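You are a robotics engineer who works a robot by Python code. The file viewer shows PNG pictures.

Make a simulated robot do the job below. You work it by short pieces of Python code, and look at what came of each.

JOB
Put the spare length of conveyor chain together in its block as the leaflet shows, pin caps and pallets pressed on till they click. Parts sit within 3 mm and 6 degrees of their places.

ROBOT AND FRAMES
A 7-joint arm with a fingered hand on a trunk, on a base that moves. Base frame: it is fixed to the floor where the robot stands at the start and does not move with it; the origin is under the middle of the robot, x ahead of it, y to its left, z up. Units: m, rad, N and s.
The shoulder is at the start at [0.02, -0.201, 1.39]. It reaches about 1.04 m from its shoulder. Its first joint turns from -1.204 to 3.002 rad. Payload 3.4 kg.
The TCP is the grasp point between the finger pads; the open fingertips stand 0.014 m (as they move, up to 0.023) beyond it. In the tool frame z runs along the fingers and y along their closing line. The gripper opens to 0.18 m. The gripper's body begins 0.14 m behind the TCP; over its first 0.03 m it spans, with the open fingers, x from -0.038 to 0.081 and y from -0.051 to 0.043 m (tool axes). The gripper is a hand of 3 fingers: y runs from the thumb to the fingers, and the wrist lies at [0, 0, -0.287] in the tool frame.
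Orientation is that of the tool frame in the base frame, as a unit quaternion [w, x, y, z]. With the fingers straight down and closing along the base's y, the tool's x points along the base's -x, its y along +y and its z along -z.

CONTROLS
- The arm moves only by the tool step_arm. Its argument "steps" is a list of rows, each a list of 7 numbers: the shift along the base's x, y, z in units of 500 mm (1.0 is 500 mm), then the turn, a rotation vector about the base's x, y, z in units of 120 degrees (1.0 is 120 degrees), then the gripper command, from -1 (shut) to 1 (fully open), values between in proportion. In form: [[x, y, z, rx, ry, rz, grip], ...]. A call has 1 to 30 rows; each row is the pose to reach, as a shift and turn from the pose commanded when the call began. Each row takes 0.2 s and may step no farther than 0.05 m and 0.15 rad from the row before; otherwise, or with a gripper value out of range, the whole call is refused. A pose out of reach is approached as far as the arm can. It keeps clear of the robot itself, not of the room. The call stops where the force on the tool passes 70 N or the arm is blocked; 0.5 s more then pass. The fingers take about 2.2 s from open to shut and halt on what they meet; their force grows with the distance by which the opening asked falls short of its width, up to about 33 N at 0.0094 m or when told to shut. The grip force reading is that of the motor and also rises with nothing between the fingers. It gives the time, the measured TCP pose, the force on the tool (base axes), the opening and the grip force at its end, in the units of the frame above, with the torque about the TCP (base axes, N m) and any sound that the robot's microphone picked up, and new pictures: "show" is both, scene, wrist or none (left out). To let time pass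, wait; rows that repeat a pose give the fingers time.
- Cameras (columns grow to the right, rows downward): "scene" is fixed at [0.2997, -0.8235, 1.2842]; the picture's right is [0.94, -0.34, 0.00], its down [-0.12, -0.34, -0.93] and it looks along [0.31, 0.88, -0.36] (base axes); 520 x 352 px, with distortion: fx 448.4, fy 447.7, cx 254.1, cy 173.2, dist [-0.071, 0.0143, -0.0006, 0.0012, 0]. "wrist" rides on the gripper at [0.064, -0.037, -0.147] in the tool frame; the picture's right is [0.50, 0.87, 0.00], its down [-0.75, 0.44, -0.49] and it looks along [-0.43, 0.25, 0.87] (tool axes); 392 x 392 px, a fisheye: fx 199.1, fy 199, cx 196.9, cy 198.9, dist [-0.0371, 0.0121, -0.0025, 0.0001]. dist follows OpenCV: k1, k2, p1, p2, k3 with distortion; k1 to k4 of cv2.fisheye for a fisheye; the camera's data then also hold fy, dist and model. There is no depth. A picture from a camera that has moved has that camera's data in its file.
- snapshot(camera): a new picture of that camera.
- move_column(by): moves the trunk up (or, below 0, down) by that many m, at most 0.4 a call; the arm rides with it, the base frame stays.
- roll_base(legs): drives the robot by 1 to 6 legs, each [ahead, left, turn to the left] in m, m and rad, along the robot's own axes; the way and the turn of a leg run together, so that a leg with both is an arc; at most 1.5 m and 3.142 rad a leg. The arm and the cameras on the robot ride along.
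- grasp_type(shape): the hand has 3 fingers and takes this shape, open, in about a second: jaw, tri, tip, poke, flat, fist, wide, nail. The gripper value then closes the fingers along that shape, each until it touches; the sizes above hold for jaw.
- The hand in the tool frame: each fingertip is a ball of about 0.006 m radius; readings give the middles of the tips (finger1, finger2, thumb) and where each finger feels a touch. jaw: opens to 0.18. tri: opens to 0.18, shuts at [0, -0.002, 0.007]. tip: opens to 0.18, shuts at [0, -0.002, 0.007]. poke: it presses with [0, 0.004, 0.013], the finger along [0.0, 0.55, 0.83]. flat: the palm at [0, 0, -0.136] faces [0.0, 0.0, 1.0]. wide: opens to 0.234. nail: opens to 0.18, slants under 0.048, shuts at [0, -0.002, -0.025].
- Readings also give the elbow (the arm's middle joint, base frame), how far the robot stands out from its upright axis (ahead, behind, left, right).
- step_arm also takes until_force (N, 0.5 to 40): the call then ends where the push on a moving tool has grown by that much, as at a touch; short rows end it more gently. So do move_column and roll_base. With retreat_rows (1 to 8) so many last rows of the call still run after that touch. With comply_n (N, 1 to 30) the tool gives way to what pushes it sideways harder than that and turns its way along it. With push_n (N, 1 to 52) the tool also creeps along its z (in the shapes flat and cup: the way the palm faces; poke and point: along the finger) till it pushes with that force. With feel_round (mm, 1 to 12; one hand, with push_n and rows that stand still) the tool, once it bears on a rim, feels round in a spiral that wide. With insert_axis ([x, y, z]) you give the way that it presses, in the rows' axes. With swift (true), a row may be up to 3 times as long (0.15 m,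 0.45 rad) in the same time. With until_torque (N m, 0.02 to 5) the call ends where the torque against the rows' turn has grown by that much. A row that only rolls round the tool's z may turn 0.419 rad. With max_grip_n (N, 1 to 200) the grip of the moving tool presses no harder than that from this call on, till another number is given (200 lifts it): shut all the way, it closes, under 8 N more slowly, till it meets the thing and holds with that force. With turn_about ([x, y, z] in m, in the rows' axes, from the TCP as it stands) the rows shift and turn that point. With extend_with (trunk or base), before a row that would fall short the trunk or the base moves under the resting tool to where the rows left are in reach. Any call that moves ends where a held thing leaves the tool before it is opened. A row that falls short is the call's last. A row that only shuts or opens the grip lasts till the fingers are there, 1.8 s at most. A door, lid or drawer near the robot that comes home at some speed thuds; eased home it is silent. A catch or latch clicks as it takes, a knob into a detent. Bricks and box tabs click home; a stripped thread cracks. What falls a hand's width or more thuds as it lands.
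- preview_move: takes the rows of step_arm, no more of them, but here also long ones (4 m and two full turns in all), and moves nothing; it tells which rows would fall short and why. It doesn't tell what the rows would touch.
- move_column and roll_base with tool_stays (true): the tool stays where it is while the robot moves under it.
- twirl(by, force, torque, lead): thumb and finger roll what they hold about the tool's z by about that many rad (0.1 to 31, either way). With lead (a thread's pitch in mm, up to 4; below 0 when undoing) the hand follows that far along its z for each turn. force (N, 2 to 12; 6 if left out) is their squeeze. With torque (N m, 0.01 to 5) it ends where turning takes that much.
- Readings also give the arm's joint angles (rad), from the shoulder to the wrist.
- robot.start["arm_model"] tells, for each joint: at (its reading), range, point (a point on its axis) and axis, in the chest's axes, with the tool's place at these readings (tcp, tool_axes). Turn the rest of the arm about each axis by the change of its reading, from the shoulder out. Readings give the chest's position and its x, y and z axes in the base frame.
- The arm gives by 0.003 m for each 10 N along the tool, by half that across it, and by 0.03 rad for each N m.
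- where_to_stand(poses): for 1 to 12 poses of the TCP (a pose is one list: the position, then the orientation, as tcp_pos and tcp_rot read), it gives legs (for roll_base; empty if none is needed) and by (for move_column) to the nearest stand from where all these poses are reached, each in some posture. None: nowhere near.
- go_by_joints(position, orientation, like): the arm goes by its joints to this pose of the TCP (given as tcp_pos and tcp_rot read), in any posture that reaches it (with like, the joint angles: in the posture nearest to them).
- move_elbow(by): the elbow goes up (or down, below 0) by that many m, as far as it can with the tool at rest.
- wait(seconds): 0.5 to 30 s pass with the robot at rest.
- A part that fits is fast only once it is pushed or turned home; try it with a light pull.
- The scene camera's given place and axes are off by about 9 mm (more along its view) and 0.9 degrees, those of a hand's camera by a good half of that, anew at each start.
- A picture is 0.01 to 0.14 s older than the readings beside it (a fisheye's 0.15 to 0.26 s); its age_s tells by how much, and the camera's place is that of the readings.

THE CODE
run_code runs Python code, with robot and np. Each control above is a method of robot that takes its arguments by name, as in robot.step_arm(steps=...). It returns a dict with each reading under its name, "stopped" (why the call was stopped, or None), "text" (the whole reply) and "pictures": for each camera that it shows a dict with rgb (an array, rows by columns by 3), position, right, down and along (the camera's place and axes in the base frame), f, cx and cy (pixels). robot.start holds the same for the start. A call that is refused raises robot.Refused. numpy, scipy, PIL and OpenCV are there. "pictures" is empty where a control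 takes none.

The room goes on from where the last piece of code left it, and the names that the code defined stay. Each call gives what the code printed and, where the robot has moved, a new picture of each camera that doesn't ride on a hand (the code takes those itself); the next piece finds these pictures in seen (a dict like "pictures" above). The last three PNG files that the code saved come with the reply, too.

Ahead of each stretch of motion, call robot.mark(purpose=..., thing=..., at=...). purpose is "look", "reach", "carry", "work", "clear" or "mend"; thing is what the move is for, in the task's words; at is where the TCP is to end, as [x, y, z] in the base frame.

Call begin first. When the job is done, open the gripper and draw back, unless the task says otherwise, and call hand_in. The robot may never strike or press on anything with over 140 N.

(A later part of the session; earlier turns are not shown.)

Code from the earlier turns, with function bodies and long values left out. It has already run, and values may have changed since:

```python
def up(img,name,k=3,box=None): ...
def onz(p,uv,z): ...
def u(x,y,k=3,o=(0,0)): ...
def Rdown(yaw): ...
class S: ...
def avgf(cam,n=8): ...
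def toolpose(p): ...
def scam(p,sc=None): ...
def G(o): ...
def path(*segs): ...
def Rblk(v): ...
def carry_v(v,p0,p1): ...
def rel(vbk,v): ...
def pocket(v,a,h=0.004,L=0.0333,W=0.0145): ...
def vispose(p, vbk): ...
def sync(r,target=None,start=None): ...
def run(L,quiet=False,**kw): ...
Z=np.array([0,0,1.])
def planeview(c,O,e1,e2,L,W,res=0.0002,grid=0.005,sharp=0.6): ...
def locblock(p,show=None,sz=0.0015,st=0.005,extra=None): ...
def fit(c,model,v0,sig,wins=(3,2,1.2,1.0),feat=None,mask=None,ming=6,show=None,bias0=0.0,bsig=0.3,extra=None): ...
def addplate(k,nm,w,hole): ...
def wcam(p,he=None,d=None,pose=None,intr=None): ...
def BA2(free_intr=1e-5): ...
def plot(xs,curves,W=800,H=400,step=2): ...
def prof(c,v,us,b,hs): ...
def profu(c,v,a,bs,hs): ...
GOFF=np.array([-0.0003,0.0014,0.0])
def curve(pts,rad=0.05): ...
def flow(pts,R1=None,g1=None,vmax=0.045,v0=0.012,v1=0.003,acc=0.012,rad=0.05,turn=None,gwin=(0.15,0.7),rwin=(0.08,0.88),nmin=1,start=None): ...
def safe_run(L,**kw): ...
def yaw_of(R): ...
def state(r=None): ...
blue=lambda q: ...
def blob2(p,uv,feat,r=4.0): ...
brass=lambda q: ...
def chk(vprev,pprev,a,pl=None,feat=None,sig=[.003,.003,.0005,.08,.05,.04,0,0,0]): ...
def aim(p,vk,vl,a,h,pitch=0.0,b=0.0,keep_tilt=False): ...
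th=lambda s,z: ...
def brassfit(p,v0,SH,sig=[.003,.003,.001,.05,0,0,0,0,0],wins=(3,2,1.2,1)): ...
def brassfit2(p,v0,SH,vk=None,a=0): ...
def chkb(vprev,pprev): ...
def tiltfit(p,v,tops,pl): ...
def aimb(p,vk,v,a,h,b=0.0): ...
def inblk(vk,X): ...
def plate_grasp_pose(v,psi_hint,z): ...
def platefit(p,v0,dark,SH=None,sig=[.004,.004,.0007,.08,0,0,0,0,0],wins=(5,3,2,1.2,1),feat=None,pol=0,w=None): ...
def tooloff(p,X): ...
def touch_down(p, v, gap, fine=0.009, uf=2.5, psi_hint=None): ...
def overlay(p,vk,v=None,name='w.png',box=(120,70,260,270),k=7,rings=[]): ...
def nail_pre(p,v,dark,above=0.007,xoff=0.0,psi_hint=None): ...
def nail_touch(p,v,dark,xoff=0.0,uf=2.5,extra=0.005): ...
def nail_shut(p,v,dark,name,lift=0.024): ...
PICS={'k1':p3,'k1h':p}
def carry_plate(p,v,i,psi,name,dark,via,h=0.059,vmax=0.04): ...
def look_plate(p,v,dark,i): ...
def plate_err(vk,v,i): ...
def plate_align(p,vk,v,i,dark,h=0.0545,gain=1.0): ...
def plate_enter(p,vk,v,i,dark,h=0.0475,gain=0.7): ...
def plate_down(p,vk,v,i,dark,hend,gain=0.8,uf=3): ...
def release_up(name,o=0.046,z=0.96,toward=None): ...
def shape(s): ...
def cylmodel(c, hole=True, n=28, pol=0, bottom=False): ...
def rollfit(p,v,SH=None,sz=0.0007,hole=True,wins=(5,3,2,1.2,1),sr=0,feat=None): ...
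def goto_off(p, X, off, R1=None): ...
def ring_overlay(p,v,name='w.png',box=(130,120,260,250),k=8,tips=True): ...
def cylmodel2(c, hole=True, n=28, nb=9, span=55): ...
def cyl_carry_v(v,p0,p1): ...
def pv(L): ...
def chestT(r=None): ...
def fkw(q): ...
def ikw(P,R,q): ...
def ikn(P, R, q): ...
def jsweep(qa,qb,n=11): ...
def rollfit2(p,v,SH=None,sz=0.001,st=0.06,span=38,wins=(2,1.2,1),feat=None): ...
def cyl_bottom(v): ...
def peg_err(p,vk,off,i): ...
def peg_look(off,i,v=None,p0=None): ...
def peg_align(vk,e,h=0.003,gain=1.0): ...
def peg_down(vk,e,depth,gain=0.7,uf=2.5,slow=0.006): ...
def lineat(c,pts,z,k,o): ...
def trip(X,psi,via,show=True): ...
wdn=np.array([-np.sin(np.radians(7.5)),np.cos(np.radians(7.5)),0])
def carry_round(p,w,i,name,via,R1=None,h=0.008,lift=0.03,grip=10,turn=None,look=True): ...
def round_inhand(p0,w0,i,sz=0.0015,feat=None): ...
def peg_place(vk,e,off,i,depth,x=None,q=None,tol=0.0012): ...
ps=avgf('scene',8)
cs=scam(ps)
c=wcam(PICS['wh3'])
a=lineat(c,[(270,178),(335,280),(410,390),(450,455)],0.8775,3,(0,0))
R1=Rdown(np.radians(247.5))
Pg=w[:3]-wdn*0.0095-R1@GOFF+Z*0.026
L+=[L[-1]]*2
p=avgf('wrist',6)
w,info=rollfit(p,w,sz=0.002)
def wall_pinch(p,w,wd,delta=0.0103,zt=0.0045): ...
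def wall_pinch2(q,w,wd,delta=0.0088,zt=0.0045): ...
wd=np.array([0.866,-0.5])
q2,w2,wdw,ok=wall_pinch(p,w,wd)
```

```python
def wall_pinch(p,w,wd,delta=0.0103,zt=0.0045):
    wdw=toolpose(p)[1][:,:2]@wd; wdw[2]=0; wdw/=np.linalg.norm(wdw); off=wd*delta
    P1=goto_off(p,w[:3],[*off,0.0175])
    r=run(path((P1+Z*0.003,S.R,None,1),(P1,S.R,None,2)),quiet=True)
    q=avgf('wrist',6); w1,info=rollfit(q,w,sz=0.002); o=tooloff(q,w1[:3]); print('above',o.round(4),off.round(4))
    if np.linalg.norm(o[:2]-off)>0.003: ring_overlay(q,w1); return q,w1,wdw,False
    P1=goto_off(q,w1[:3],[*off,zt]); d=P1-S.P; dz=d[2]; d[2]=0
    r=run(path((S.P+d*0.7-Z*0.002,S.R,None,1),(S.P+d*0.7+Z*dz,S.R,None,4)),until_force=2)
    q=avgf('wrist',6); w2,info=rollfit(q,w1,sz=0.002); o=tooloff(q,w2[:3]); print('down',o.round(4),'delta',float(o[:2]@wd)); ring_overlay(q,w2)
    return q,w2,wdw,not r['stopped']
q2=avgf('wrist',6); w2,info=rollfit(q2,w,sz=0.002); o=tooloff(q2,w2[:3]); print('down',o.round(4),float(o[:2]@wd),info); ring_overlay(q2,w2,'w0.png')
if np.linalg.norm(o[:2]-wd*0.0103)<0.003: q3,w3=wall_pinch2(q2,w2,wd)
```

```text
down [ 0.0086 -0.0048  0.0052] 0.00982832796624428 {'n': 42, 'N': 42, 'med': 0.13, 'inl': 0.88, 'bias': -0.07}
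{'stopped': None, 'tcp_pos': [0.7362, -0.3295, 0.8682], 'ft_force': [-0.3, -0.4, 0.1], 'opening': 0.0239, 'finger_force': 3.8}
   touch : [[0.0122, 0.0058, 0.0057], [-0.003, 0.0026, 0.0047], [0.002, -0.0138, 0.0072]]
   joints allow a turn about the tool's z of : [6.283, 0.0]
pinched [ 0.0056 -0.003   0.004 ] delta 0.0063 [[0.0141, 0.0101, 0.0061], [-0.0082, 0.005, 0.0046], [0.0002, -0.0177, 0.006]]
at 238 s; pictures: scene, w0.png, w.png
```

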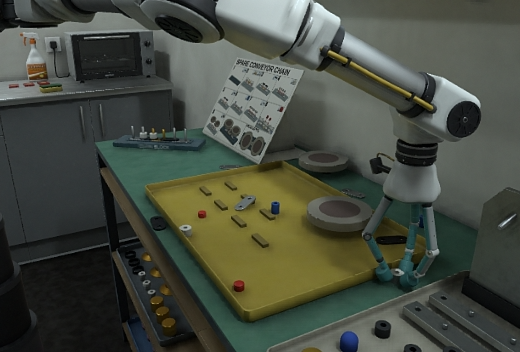

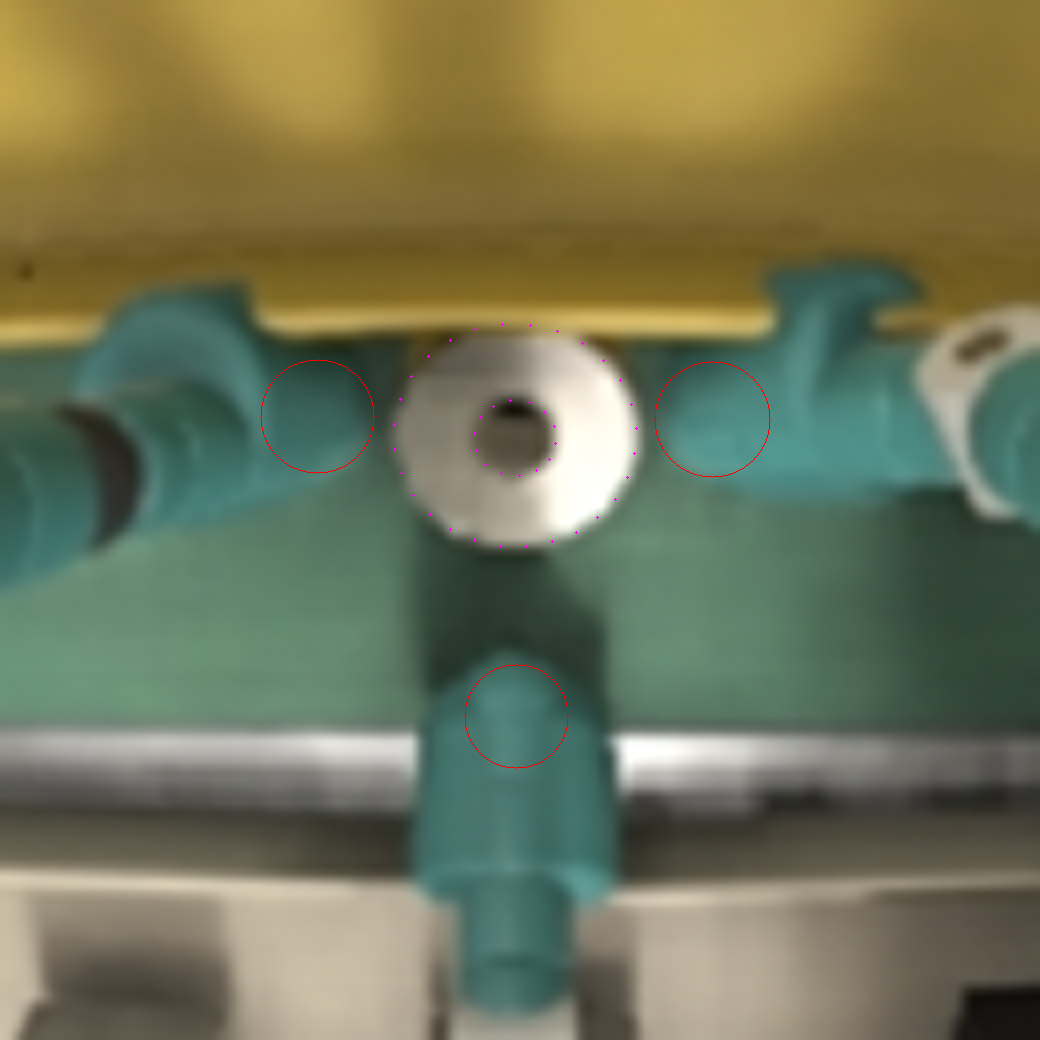

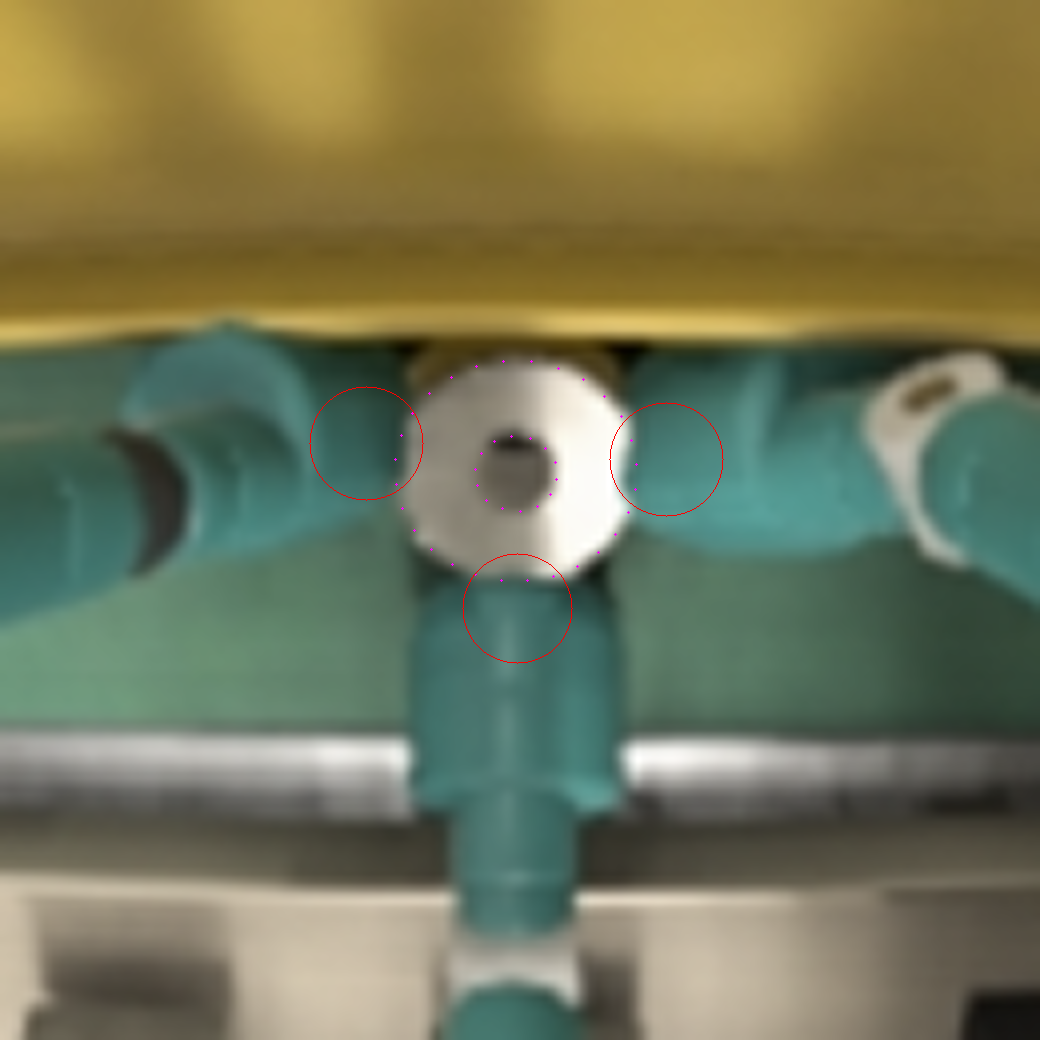

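```python
def wall_drag(q,w,wd,dist):
    wdw=toolpose(q)[1][:,:2]@wd; wdw[2]=0; wdw/=np.linalg.norm(wdw)
    robot.mark(purpose='work',thing='white roller',at=(S.P-wdw*dist).round(3).tolist())
    r=run(path((S.P-wdw*dist+Z*0.0006,S.R,None,3)),until_force=3)
    q2=avgf('wrist',6); w2,info=rollfit(q2,cyl_carry_v(w,q,q2),sz=0.002); print('dragged',w2[:3].round(4),tooloff(q2,w2[:3]).round(4)); ring_overlay(q2,w2)
    return q2,w2
def regrip(q,w,wd):
    wdw=toolpose(q)[1][:,:2]@wd; wdw[2]=0; wdw/=np.linalg.norm(wdw)
    P1=goto_off(q,w[:3]-Z*0.0006+wdw*0.002,[*(wd*0.002),0.0028])
    robot.mark(purpose='reach',thing='white roller',at=P1.round(3).tolist())
    r=run(path((S.P-Z*0.0006,S.R,G(0.033),1),(P1,S.R,None,2),(P1,S.R,None,1)),until_force=3)
    q2=avgf('wrist',6); w2,info=rollfit(q2,w,sz=0.002); o=tooloff(q2,w2[:3]); print('open',o.round(4)); ring_overlay(q2,w2)
    if np.linalg.norm(o[:2])>0.006 or r['stopped']: return q2,w2,False
    P1=goto_off(q2,w2[:3],[*(wd*min(0.002,max(0,o[:2]@wd))),0.0026])
    r=run(path((P1,S.R,G(0.028),1),(P1,S.R,-1.0,1)),max_grip_n=8)
    q3=avgf('wrist',6); w3,info=rollfit(q3,w2,sz=0.002); o=tooloff(q3,w3[:3]); print('held',o.round(4),r['fingertips']); ring_overlay(q3,w3)
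    return q3,w3,np.linalg.norm(o[:2])<0.003
q4,w4=wall_drag(q3,w3,wd,0.009)
if np.linalg.norm(tooloff(q4,w4[:3])-tooloff(q3,w3[:3]))<0.003: q5,w5,ok=regrip(q4,w4,wd)
```

```text
{'stopped': None, 'tcp_pos': [0.737, -0.3388, 0.869], 'ft_force': [0.1, -0.2, -1.3], 'opening': 0.0245, 'finger_force': 2.1}
   touch : [[0.0133, 0.006, 0.0065], None, [0.0024, -0.0157, 0.0066]]
   joints allow a turn about the tool's z of : [6.283, 0.0]
dragged [ 0.7374 -0.3316  0.8684] [ 0.0077 -0.0046  0.002 ]
at 239 s; pictures: scene, w.png
```

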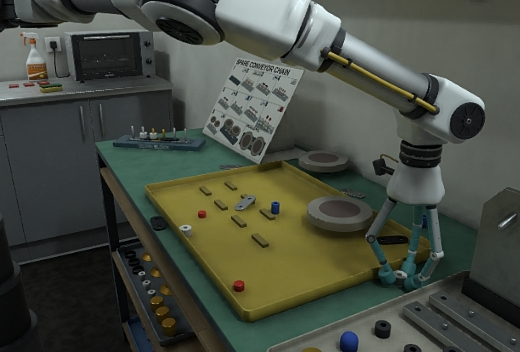

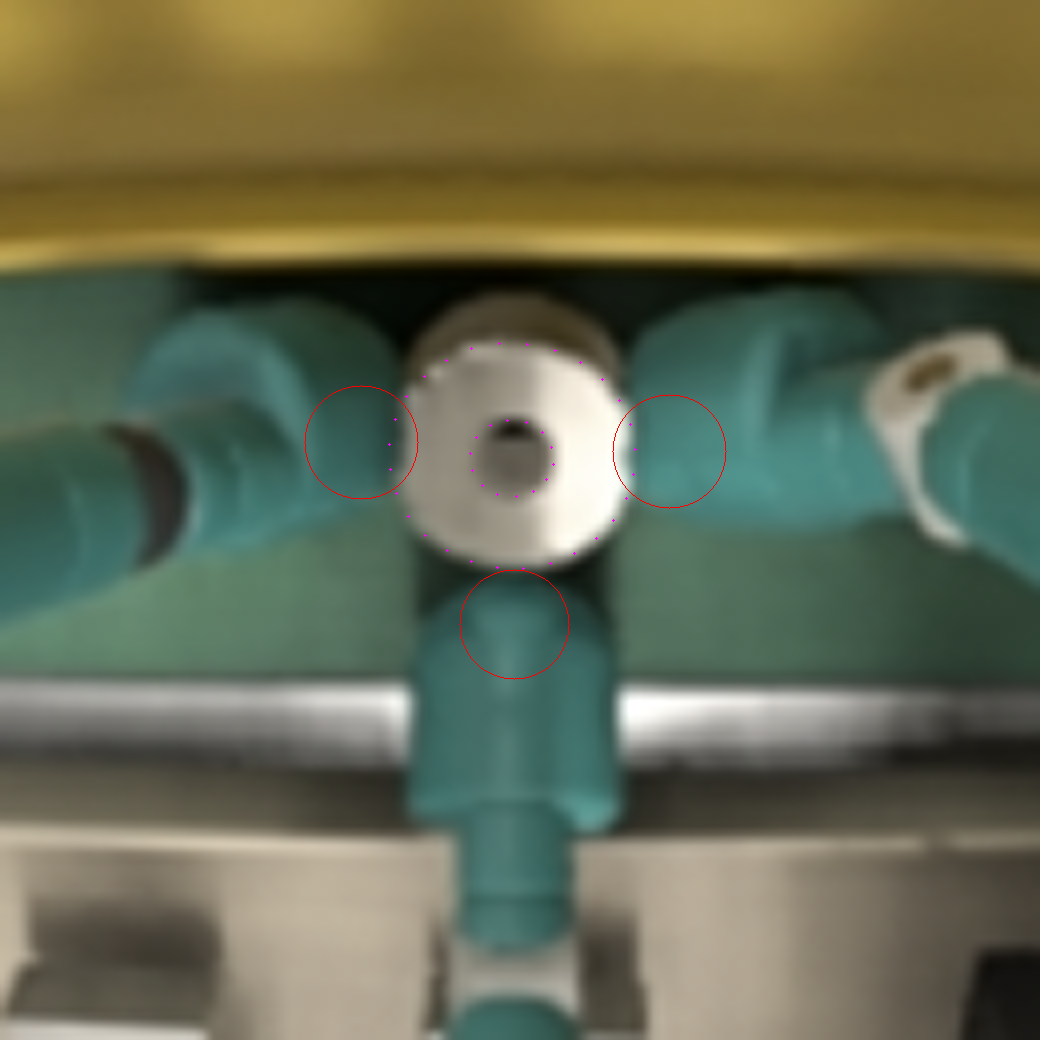

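```python
w4,info=rollfit(q4,cyl_carry_v(w3,q3,q4),sz=0.0003); print(tooloff(q4,w4[:3]).round(4))
q5,w5,ok=regrip(q4,w4,wd)
```

```text
[ 0.007  -0.0041  0.0039]
{'stopped': None, 'tcp_pos': [0.7359, -0.3298, 0.8668], 'ft_force': [-0.3, -0.1, -0.6], 'opening': 0.0343, 'finger_force': 0.1}
   joints allow a turn about the tool's z of : [6.283, 0.0]
open [ 0.0023 -0.0012  0.0013]
{'stopped': None, 'tcp_pos': [0.7362, -0.3308, 0.8681], 'ft_force': [-0.6, 0.1, 0.2], 'opening': 0.0207, 'finger_force': 8.3}
   touch : [[0.0102, 0.0061, 0.0072], [-0.0115, 0.0068, 0.0065], [-0.0017, -0.0105, 0.0069]]
   joints allow a turn about the tool's z of : [6.283, 0.0]
held [-0.0009  0.0007  0.0021] [[0.0137, 0.0077, 0.0065], [-0.0144, 0.0081, 0.007], [0.0005, -0.0149, 0.007]]
at 242 s; pictures: scene, w.png
```

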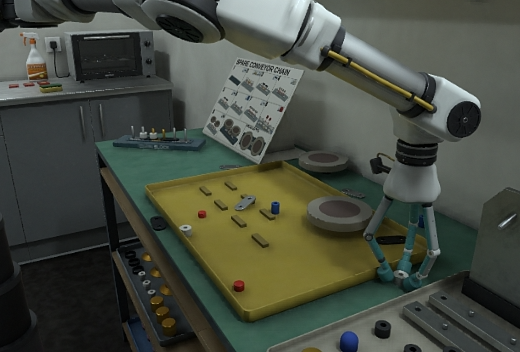

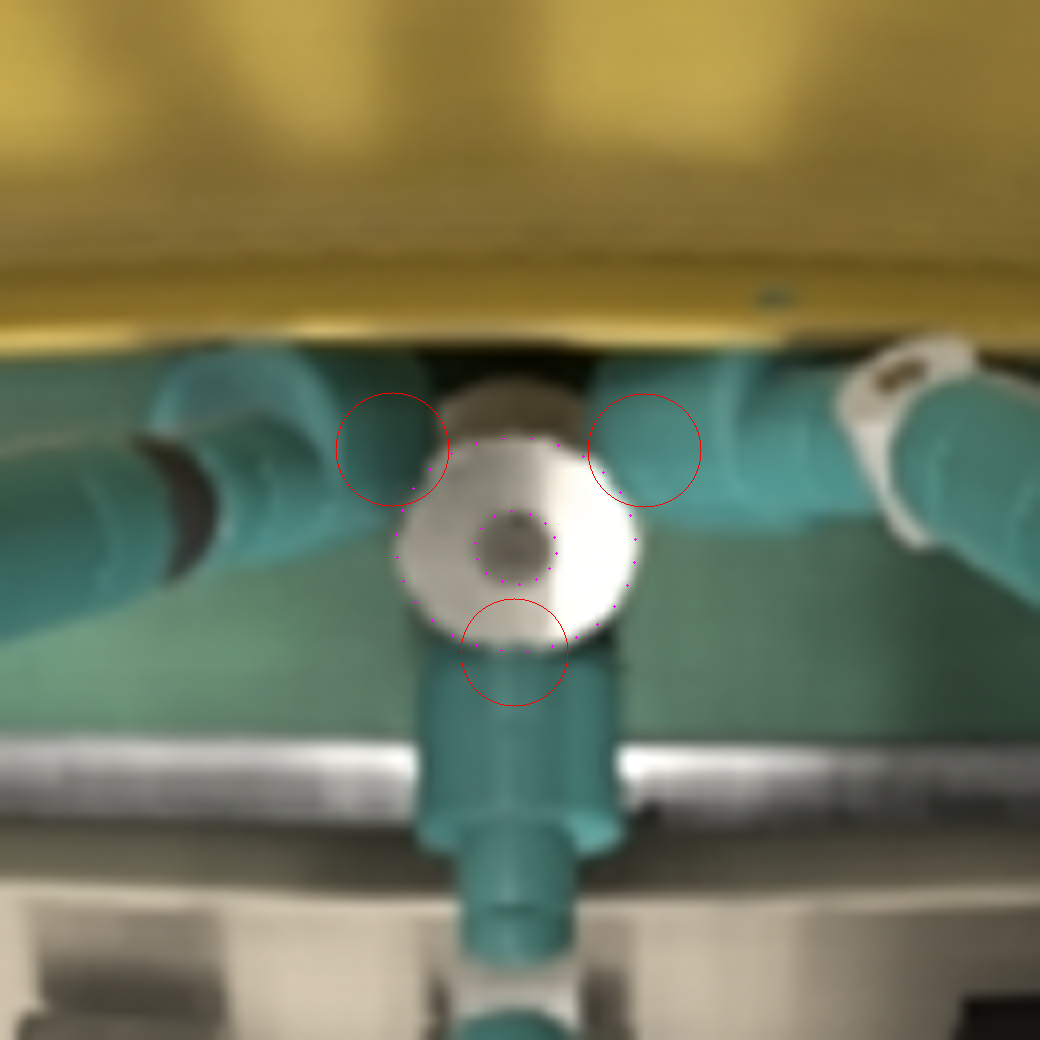

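```python
PICS['wh4b']=q5
r=carry_round(q5,w5,3,'white roller',[S.P+[-0.015,0.02,0.085],[0.61,0.08,0.96]])
if r:
    q4,vk,x4,offB,e=round_inhand(q5,w5,3)
    if np.linalg.norm(np.degrees(x4[6:8]))<4 and np.linalg.norm(offB[:2])<0.003: res=peg_place(vk,e,offB,3,0.0355,x4,q4)
```

```text
{'stopped': None, 'tcp_pos': [0.5069, 0.6092, 0.9352], 'ft_force': [-0.6, -0.5, -0.4], 'opening': 0.0204, 'finger_force': 10.0}
   mean force : [0.33, -0.3, 0.17]
   touch : [[0.0098, 0.0068, 0.007], [-0.0106, 0.0071, 0.0066], [-0.0015, -0.0112, 0.0069]]
   joints allow a turn about the tool's z of : [2.618, -3.491]
top [-0.0014  0.0014  0.0022] bottom [-0.0009  0.0012  0.0182] tilt [ 0.2 -2.1] {'n': 53, 'N': 65, 'med': 0.13, 'inl': 0.94, 'bias': 0.06} touch centre [-0.0008  0.0009  0.0068]
err [-0.56 -1.02  8.1 ]
err mm [ 0.06 -0.6   2.97]
{'stopped': "stopped in row 6: the force on the tool changed by as much as was asked; the commanded pose now lies on the row's line, as far along as the tool got", 'tcp_pos': [0.509, 0.6093, 0.9248], 'ft_force': [0.0, -0.1, 0.6], 'opening': 0.0214, 'finger_force': 10.2}
   touch : [[0.0106, 0.0067, 0.0072], [-0.0102, 0.0063, 0.0058], [-0.0006, -0.0121, 0.0063]]
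   joints allow a turn about the tool's z of : [2.618, -3.491]
   stopped in row 6 : the force on the tool changed by as much as was asked; the commanded pose now lies on the row's line, as far along as the tool got
err mm [ 1.3   0.28 -2.71]
top in hand [-0.0007  0.001   0.0013]
at 252 s; pictures: scene, f.png, w.png
```

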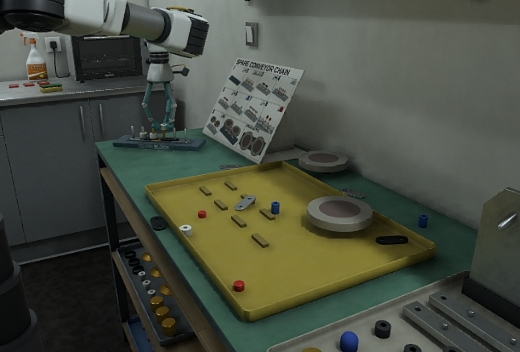

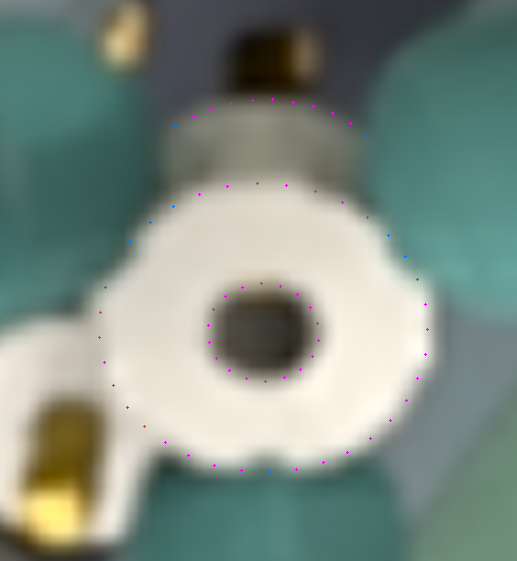

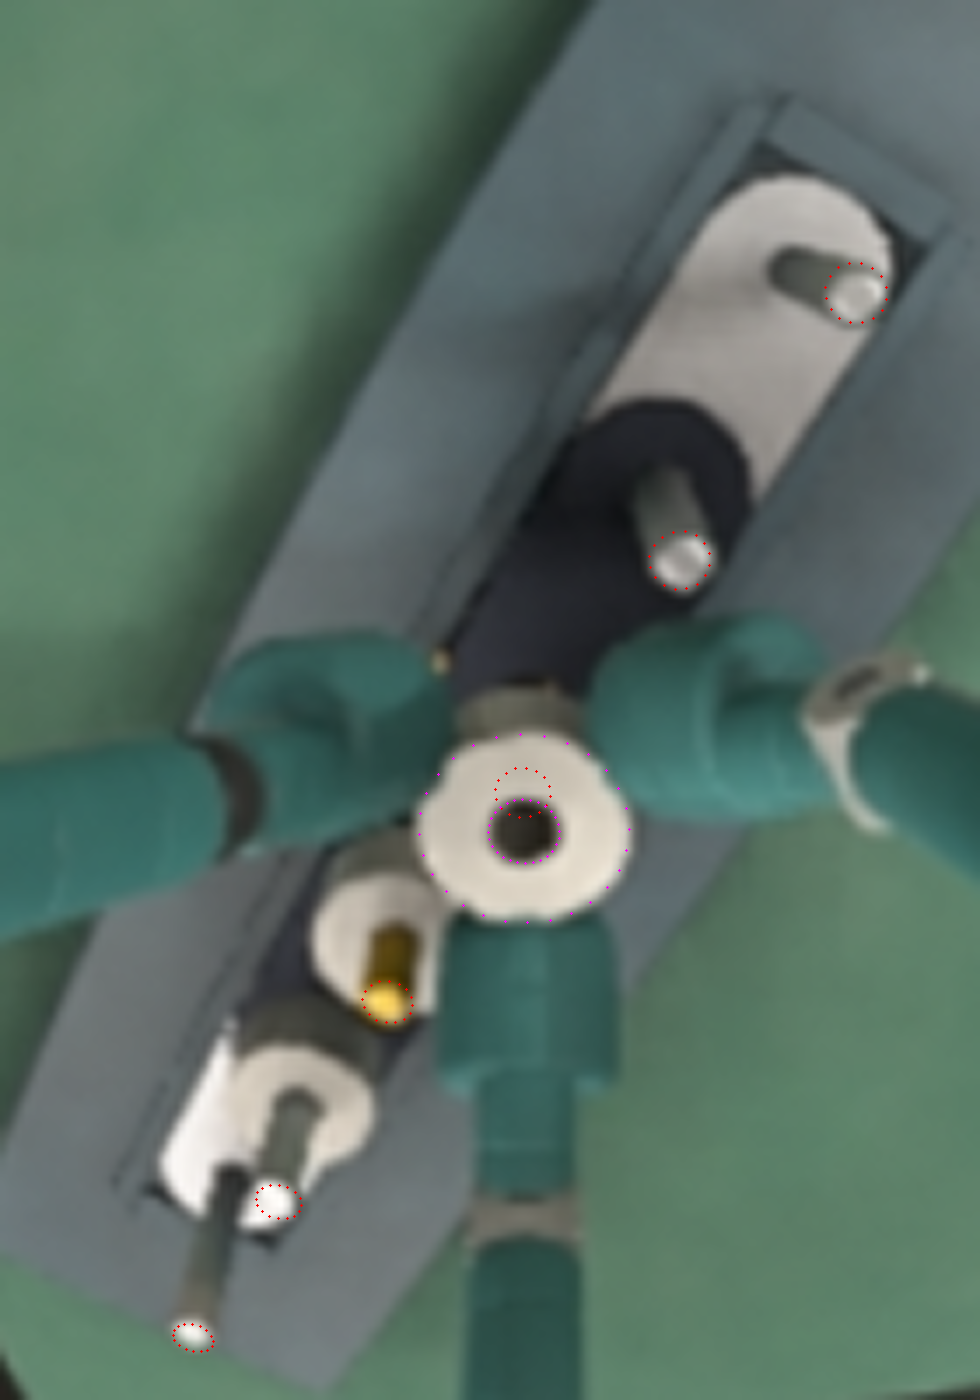

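```python
qq,vk,e=res; SH=[]
x,info=rollfit2(qq,cyl_carry_v(x4,q4,qq),SH,0.0015); ob=tooloff(qq,cyl_bottom(x)); e=peg_err(qq,vk,ob,3); print(ob.round(4),np.degrees(x[6:8]).round(1),(e*1000).round(2))
d=-Rblk(vk)[:,:2]@e[:2]; d[2]=0; print(d)
r=run(path((S.P+d+Z*0.0012,S.R,None,1),(S.P+d+Z*0.0012,S.R,None,1)),quiet=True)
q7,vk,e=peg_look(ob,3,x,qq)
```

```text
[-0.001   0.0009  0.0173] [1.1 0.7] [ 1.27  0.58 -1.83]
[-0.0014  0.0002  0.    ]
err mm [-0.43  0.19 -0.47]
top in hand [-0.0007  0.001   0.0017]
at 253 s; pictures: scene, w.png
```

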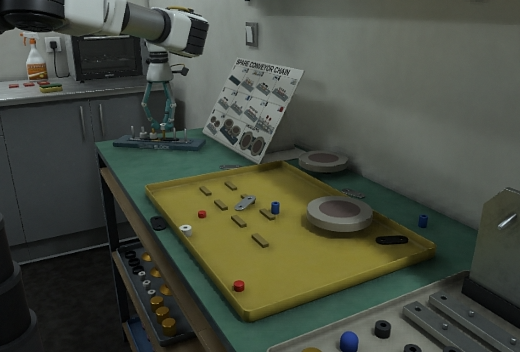

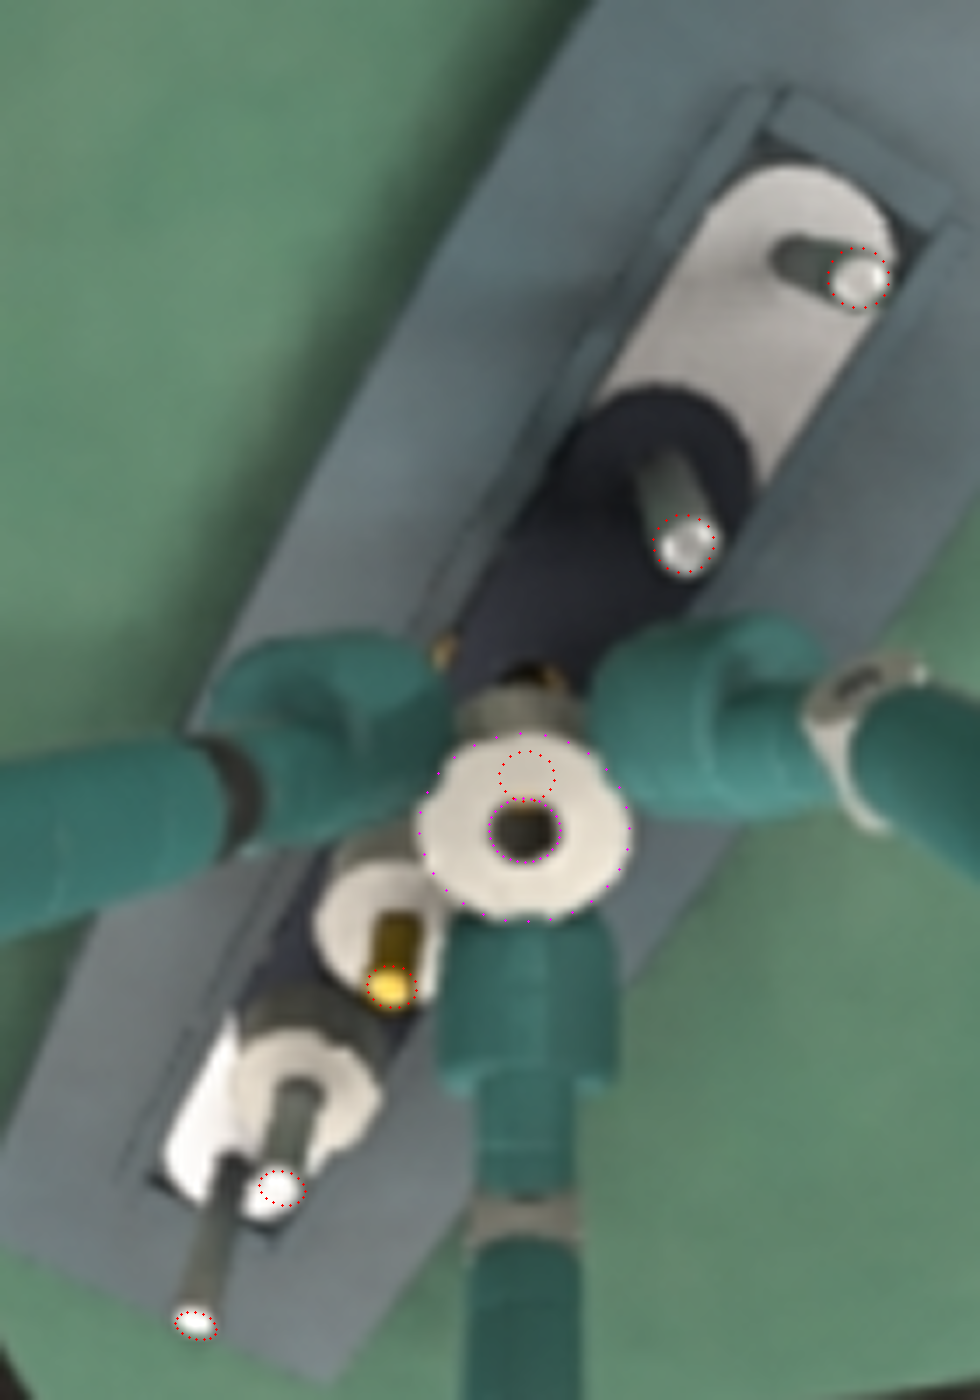

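```python
r=peg_down(vk,e,0.0355,gain=0)
q8,vk,e=peg_look(ob,3,x,qq)
```

```text
{'stopped': "stopped in row 10: the force on the tool changed by as much as was asked; the commanded pose now lies on the row's line, as far along as the tool got", 'tcp_pos': [0.5073, 0.6099, 0.8927], 'ft_force': [0.1, -0.5, 0.5], 'opening': 0.0205, 'finger_force': 10.0}
   touch : [[0.0088, 0.007, 0.0057], [-0.0103, 0.0071, 0.0056], [-0.0014, -0.0105, 0.0073]]
   joints allow a turn about the tool's z of : [2.618, -3.316]
   stopped in row 10 : the force on the tool changed by as much as was asked; the commanded pose now lies on the row's line, as far along as the tool got
err mm [  0.24   0.51 -33.7 ]
top in hand [-0.001   0.0007  0.0011]
at 256 s; pictures: scene, w.png
```

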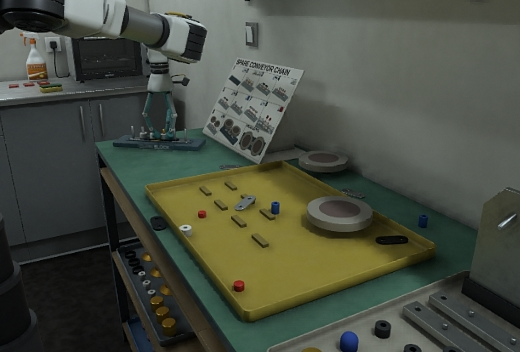

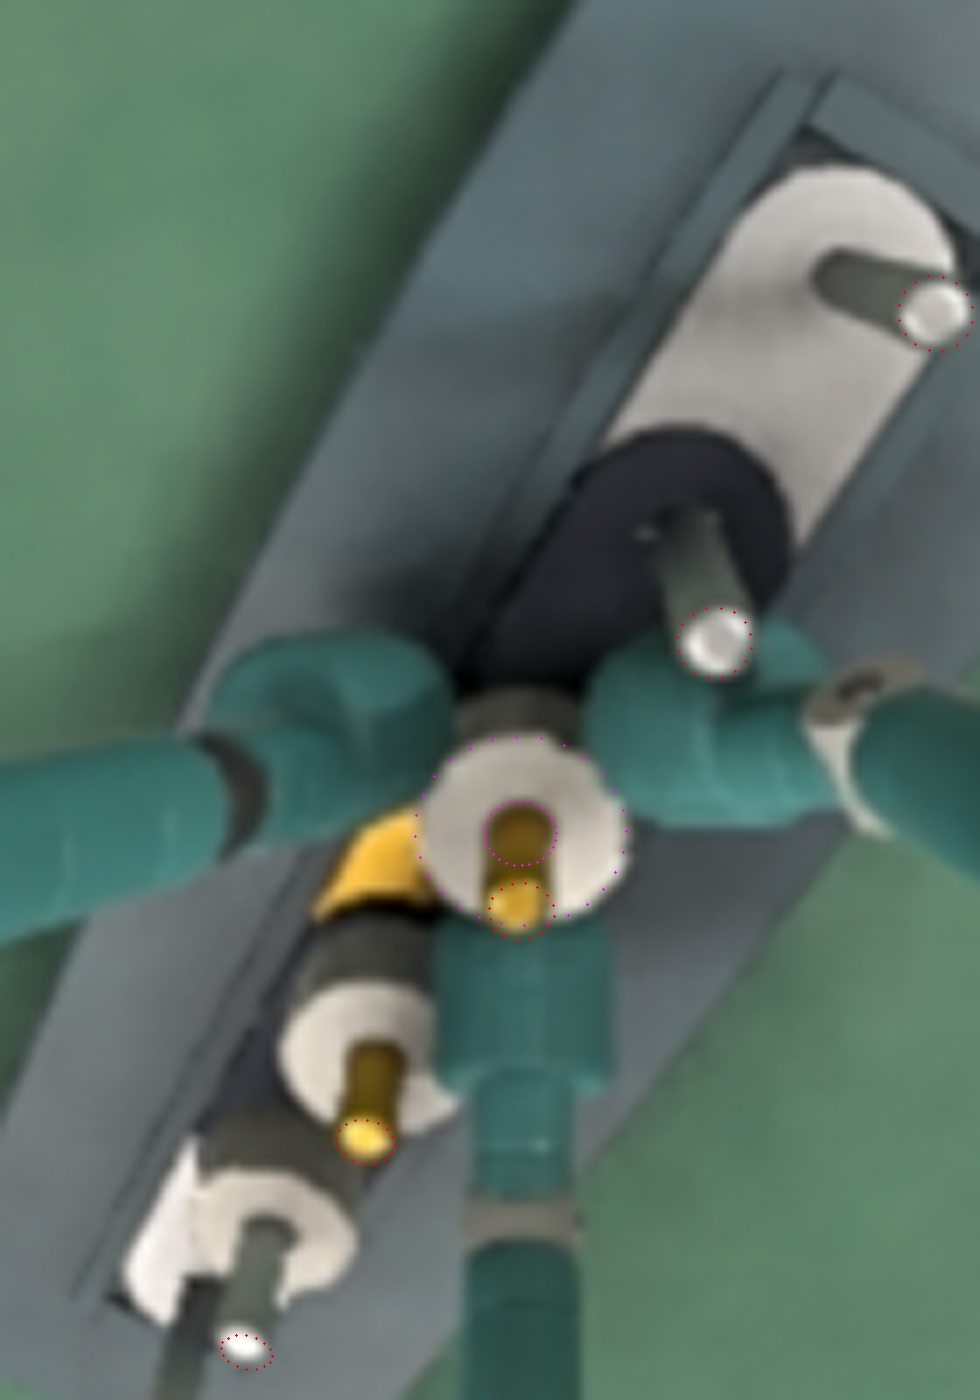

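```python
release_up('white roller',0.029)
R1=Rdown(np.radians(97.5)); fw=np.array([np.cos(np.radians(7.5)),np.sin(np.radians(7.5)),0])
w=np.array([0.435,-0.040,0.8715,0.0124,0.0042,0.016,0,0])
Pg=w[:3]+fw*0.0095-R1@GOFF+Z*0.026
robot.mark(purpose='reach',thing='white roller',at=Pg.round(3).tolist())
L=path((S.P+Z*0.012,S.R,None,1),(S.P+Z*0.045,S.R,None,2))
L+=flow([S.P+Z*0.07,np.array([0.51,0.2,0.945]),np.r_[Pg[:2]+[0.015,0.035],0.92],Pg+Z*0.01,Pg],R1,G(0.035),v0=0.02,vmax=0.048,rad=0.1,gwin=(0.2,0.7),start=L[-1]); L+=[L[-1]]*2
r=safe_run(L); state()
p=avgf('wrist',6); PICS['wh2']=p
w,info=rollfit(p,w,sz=0.002); print(w.round(4),info,tooloff(p,w[:3]).round(4)); ring_overlay(p,w,box=(120,100,280,290),k=6)
```

```text
{'stopped': None, 'tcp_pos': [0.4444, -0.0417, 0.8999], 'ft_force': [-0.5, -0.7, -0.3], 'opening': 0.0344, 'finger_force': 0.1}
   mean force : [0.1, -0.11, 0.12]
   joints allow a turn about the tool's z of : [2.094, -5.585]
t 262.7 elbow [0.4097, -0.2722, 1.4597] q [0.902, 2.304, -1.805, 2.4, -1.861, 0.744, 1.168] tips [[0.0206, 0.0122, 0.007], [-0.0209, 0.0119, 0.007], [-0.0008, -0.0236, 0.0069]]
[ 0.4348 -0.0371  0.8713  0.0124  0.0042  0.016   0.      0.    ] {'n': 42, 'N': 42, 'med': 0.15, 'inl': 0.98, 'bias': -0.02} [-0.005   0.009   0.0304]
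at 263 s; pictures: scene, w.png
```

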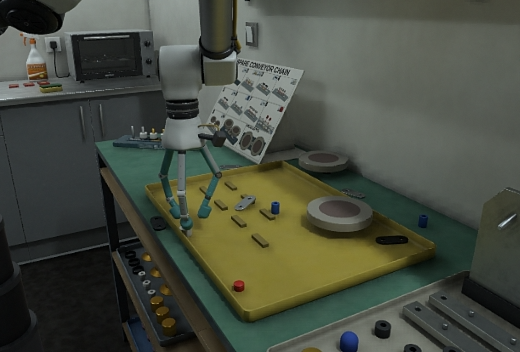

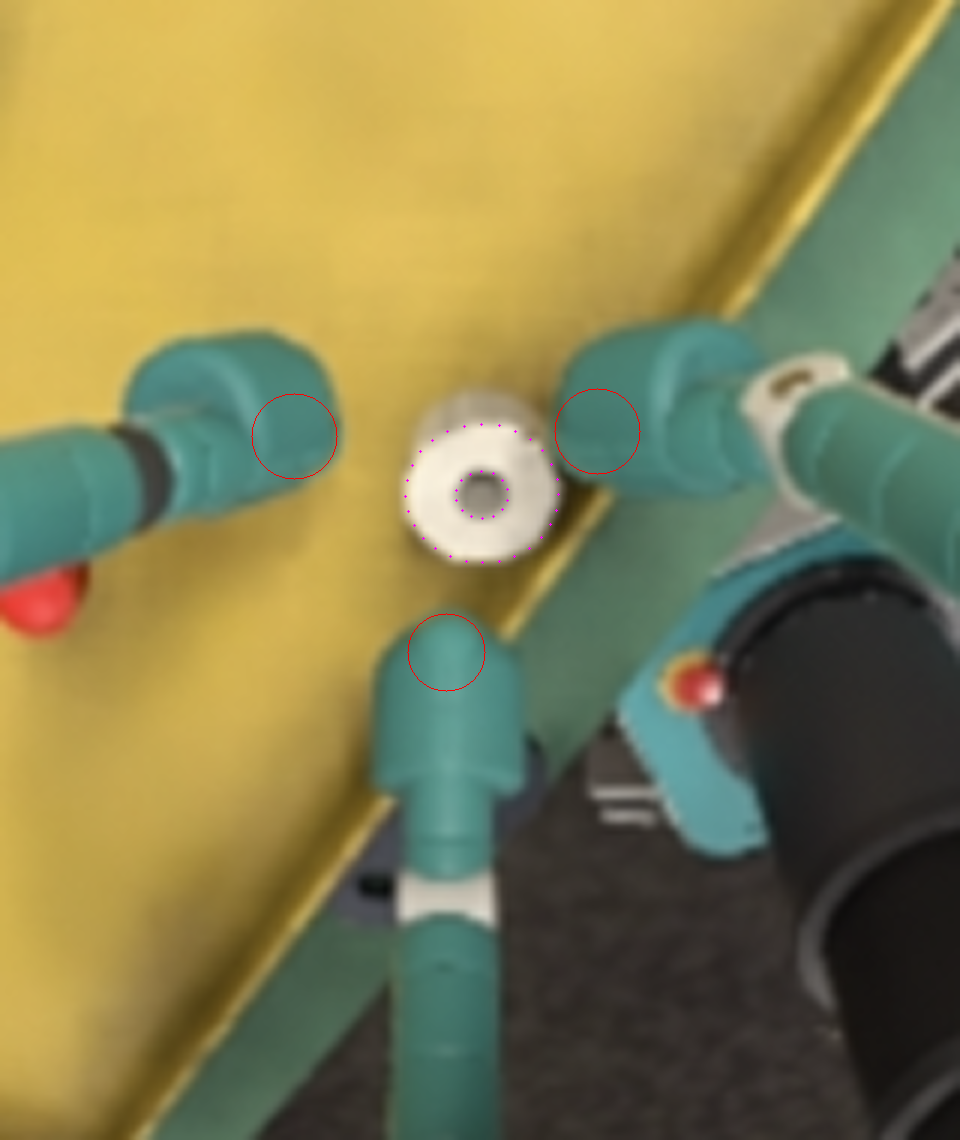

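```python
c=wcam(p)
pts=[(940,10),(800,222),(735,315),(600,505),(515,625),(385,805),(270,965),(150,1125)]
for z in (0.8765,0.8785):
    a=np.array([onz(c,u(x,y,6,(120,100)),z) for x,y in pts]); print(z,((w[:3]-a)@fw).round(4))
```

```text
0.8765 [0.0157 0.0162 0.0161 0.0158 0.0157 0.0155 0.0156 0.015 ]
0.8785 [0.015  0.0155 0.0154 0.0151 0.015  0.0148 0.0149 0.0143]
at 263 s; pictures: none, as the robot has not moved
```

```python
wd=np.array([0.0,1.0])
q2,w2,wdw,ok=wall_pinch(p,w,wd,0.0098,0.0038)
if ok:
    q3,w3=wall_pinch2(q2,w2,wd,0.0088,0.0038)
    t=S.last.get('touch')
    if t and t[0] and t[1]:
        q4,w4=wall_drag(q3,w3,wd,0.009)
        w4,info=rollfit(q4,cyl_carry_v(w3,q3,q4),sz=0.0003); print(tooloff(q4,w4[:3]).round(4))
```

```text
above [0.0018 0.0112 0.0159] [0.     0.0098]
{'stopped': None, 'tcp_pos': [0.4465, -0.0346, 0.8751], 'ft_force': [0.1, 0.0, 0.1], 'opening': 0.0344, 'finger_force': 0.1}
   joints allow a turn about the tool's z of : [2.094, -5.585]
down [0.0018 0.0113 0.0039] delta 0.011280865359352415
{'stopped': None, 'tcp_pos': [0.4451, -0.0377, 0.8751], 'ft_force': [0.1, 0.3, 0.2], 'opening': 0.0235, 'finger_force': 0.1}
   touch : [[0.0118, 0.0099, 0.0076], [-0.012, 0.0104, 0.0084], None]
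   joints allow a turn about the tool's z of : [2.094, -5.585]
pinched [0.0006 0.0074 0.003 ] delta 0.0074 [[0.0169, 0.0111, 0.0074], [-0.0167, 0.0111, 0.008], [0.0002, -0.0191, 0.0078]]
{'stopped': None, 'tcp_pos': [0.4528, -0.0369, 0.8744], 'ft_force': [-0.4, -0.2, 0.7], 'opening': 0.0262, 'finger_force': 0.0}
   touch : [[0.0127, 0.0078, 0.0068], [-0.0112, 0.0077, 0.0071], None]
   joints allow a turn about the tool's z of : [2.094, -5.585]
dragged [ 0.4463 -0.039   0.8755] [0.0012 0.0064 0.0023]
[0.0009 0.0066 0.0029]
at 268 s; pictures: scene, w.png
```

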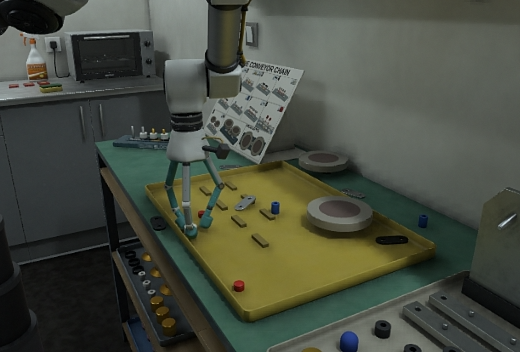

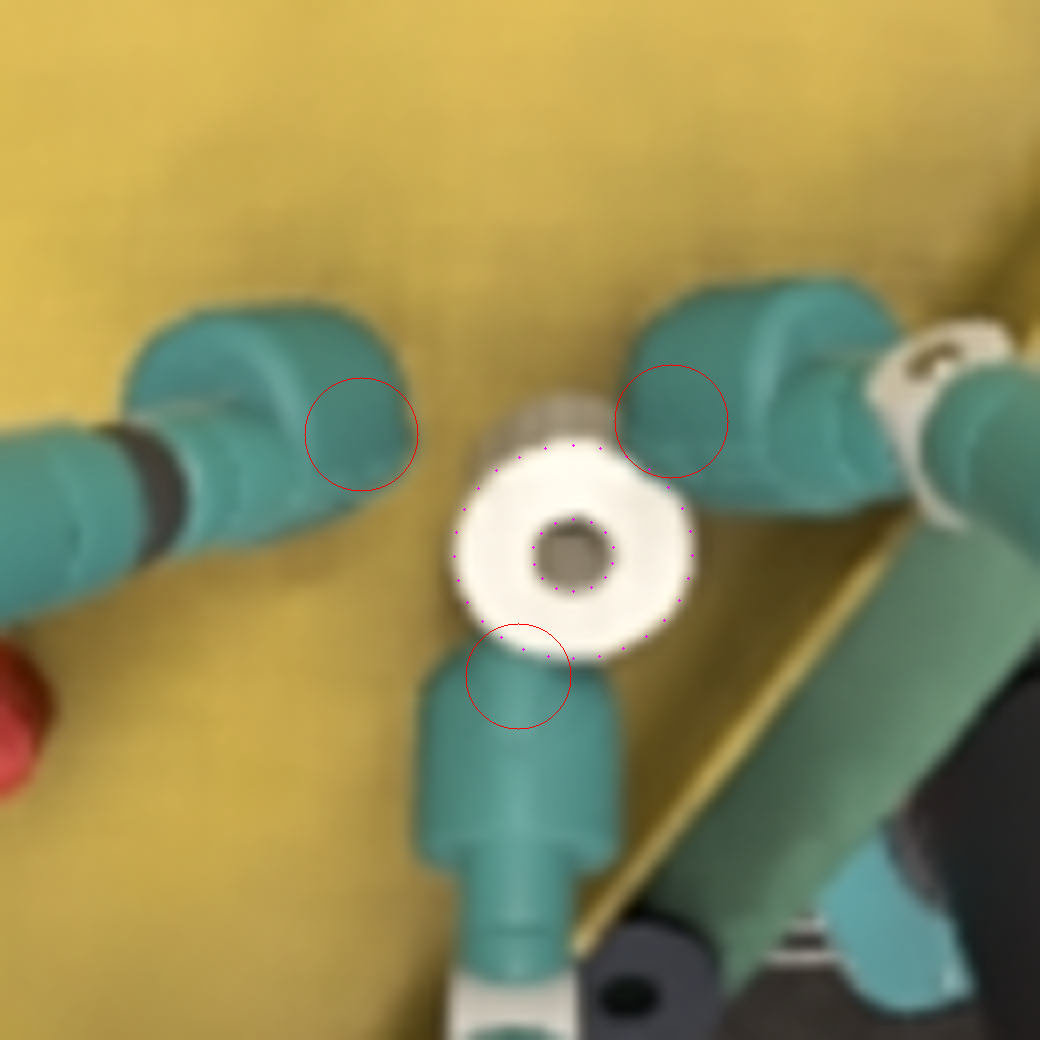

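```python
q5,w5,ok=regrip(q4,w4,wd)
```

```text
{'stopped': None, 'tcp_pos': [0.4469, -0.0372, 0.8734], 'ft_force': [0.3, 0.2, 0.8], 'opening': 0.0336, 'finger_force': 0.1}
   joints allow a turn about the tool's z of : [2.094, -5.585]
open [-0.0011  0.0023  0.002 ]
{'stopped': None, 'tcp_pos': [0.4469, -0.0383, 0.8737], 'ft_force': [0.8, -0.6, -0.2], 'opening': 0.0203, 'finger_force': 7.9}
   touch : [[0.0088, 0.0054, 0.0074], [-0.0104, 0.0071, 0.0061], [-0.0007, -0.0124, 0.0067]]
   joints allow a turn about the tool's z of : [2.094, -5.585]
held [-0.0013  0.0002  0.0039] [[0.0137, 0.0071, 0.0074], [-0.0137, 0.0078, 0.0072], [0.0001, -0.0156, 0.0066]]
at 271 s; pictures: scene, w.png
```

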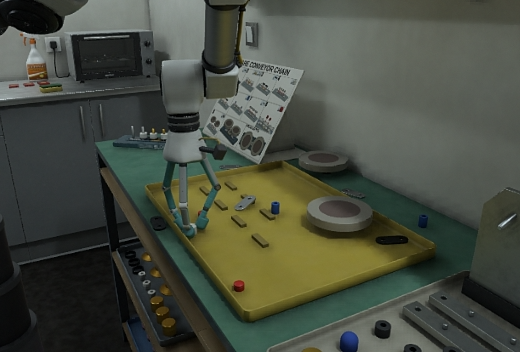

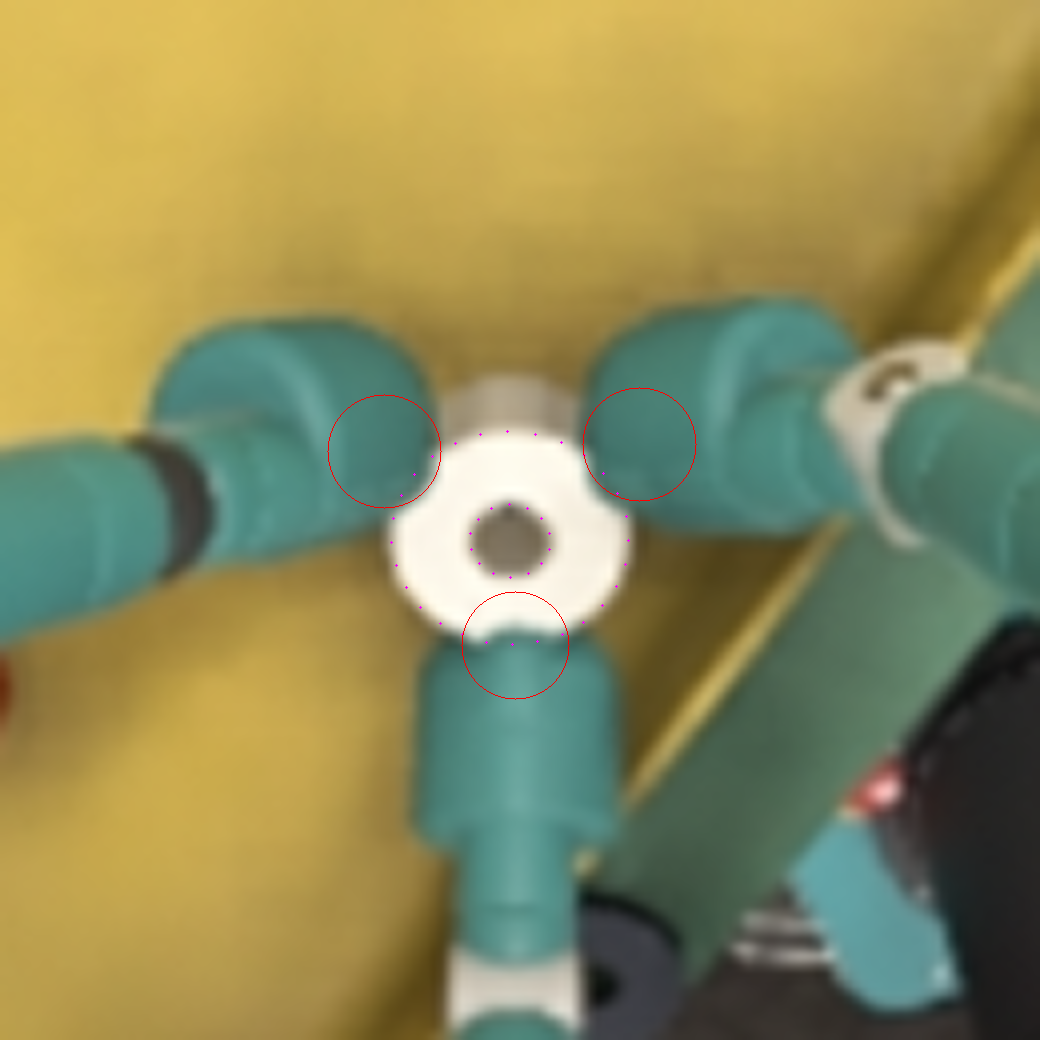

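```python
PICS['wh2b']=q5
r=carry_round(q5,w5,4,'white roller',[[0.465,-0.02,0.925],[0.53,0.2,0.955]])
if r:
    q4,vk,x4,offB,e=round_inhand(q5,w5,4)
    if np.linalg.norm(np.degrees(x4[6:8]))<4 and np.linalg.norm(offB[:2])<0.003: res=peg_place(vk,e,offB,4,0.0415,x4,q4,tol=0.0009)
```

```text
{'stopped': None, 'tcp_pos': [0.5391, 0.5891, 0.9432], 'ft_force': [-0.7, 0.5, 0.6], 'opening': 0.0208, 'finger_force': 9.8}
   mean force : [0.15, -0.12, -0.04]
   touch : [[0.0091, 0.0059, 0.0068], [-0.0111, 0.0069, 0.0073], [-0.0011, -0.0122, 0.0056]]
   joints allow a turn about the tool's z of : [2.618, -3.316]
top [-0.0018  0.0004  0.0039] bottom [-0.0013 -0.      0.0199] tilt [ 0.5 -2.8] {'n': 53, 'N': 65, 'med': 0.14, 'inl': 0.94, 'bias': 0.04} touch centre [-0.001   0.0002  0.0066]
err [-2.04  0.76  7.15]
err mm [ 0.62 -0.64  3.69]
{'stopped': "stopped in row 7: the force on the tool changed by as much as was asked; the commanded pose now lies on the row's line, as far along as the tool got", 'tcp_pos': [0.5398, 0.5904, 0.9316], 'ft_force': [-1.1, -0.1, -1.2], 'opening': 0.0212, 'finger_force': 9.9}
   touch : [[0.0078, 0.0063, 0.0072], [-0.0109, 0.0074, 0.0063], [-0.0008, -0.0116, 0.0049]]
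   joints allow a turn about the tool's z of : [2.618, -3.316]
   stopped in row 7 : the force on the tool changed by as much as was asked; the commanded pose now lies on the row's line, as far along as the tool got
err mm [ 0.06  0.98 -4.61]
top in hand [-0.0018  0.0005  0.0041]
at 279 s; pictures: scene, f.png, w.png
```

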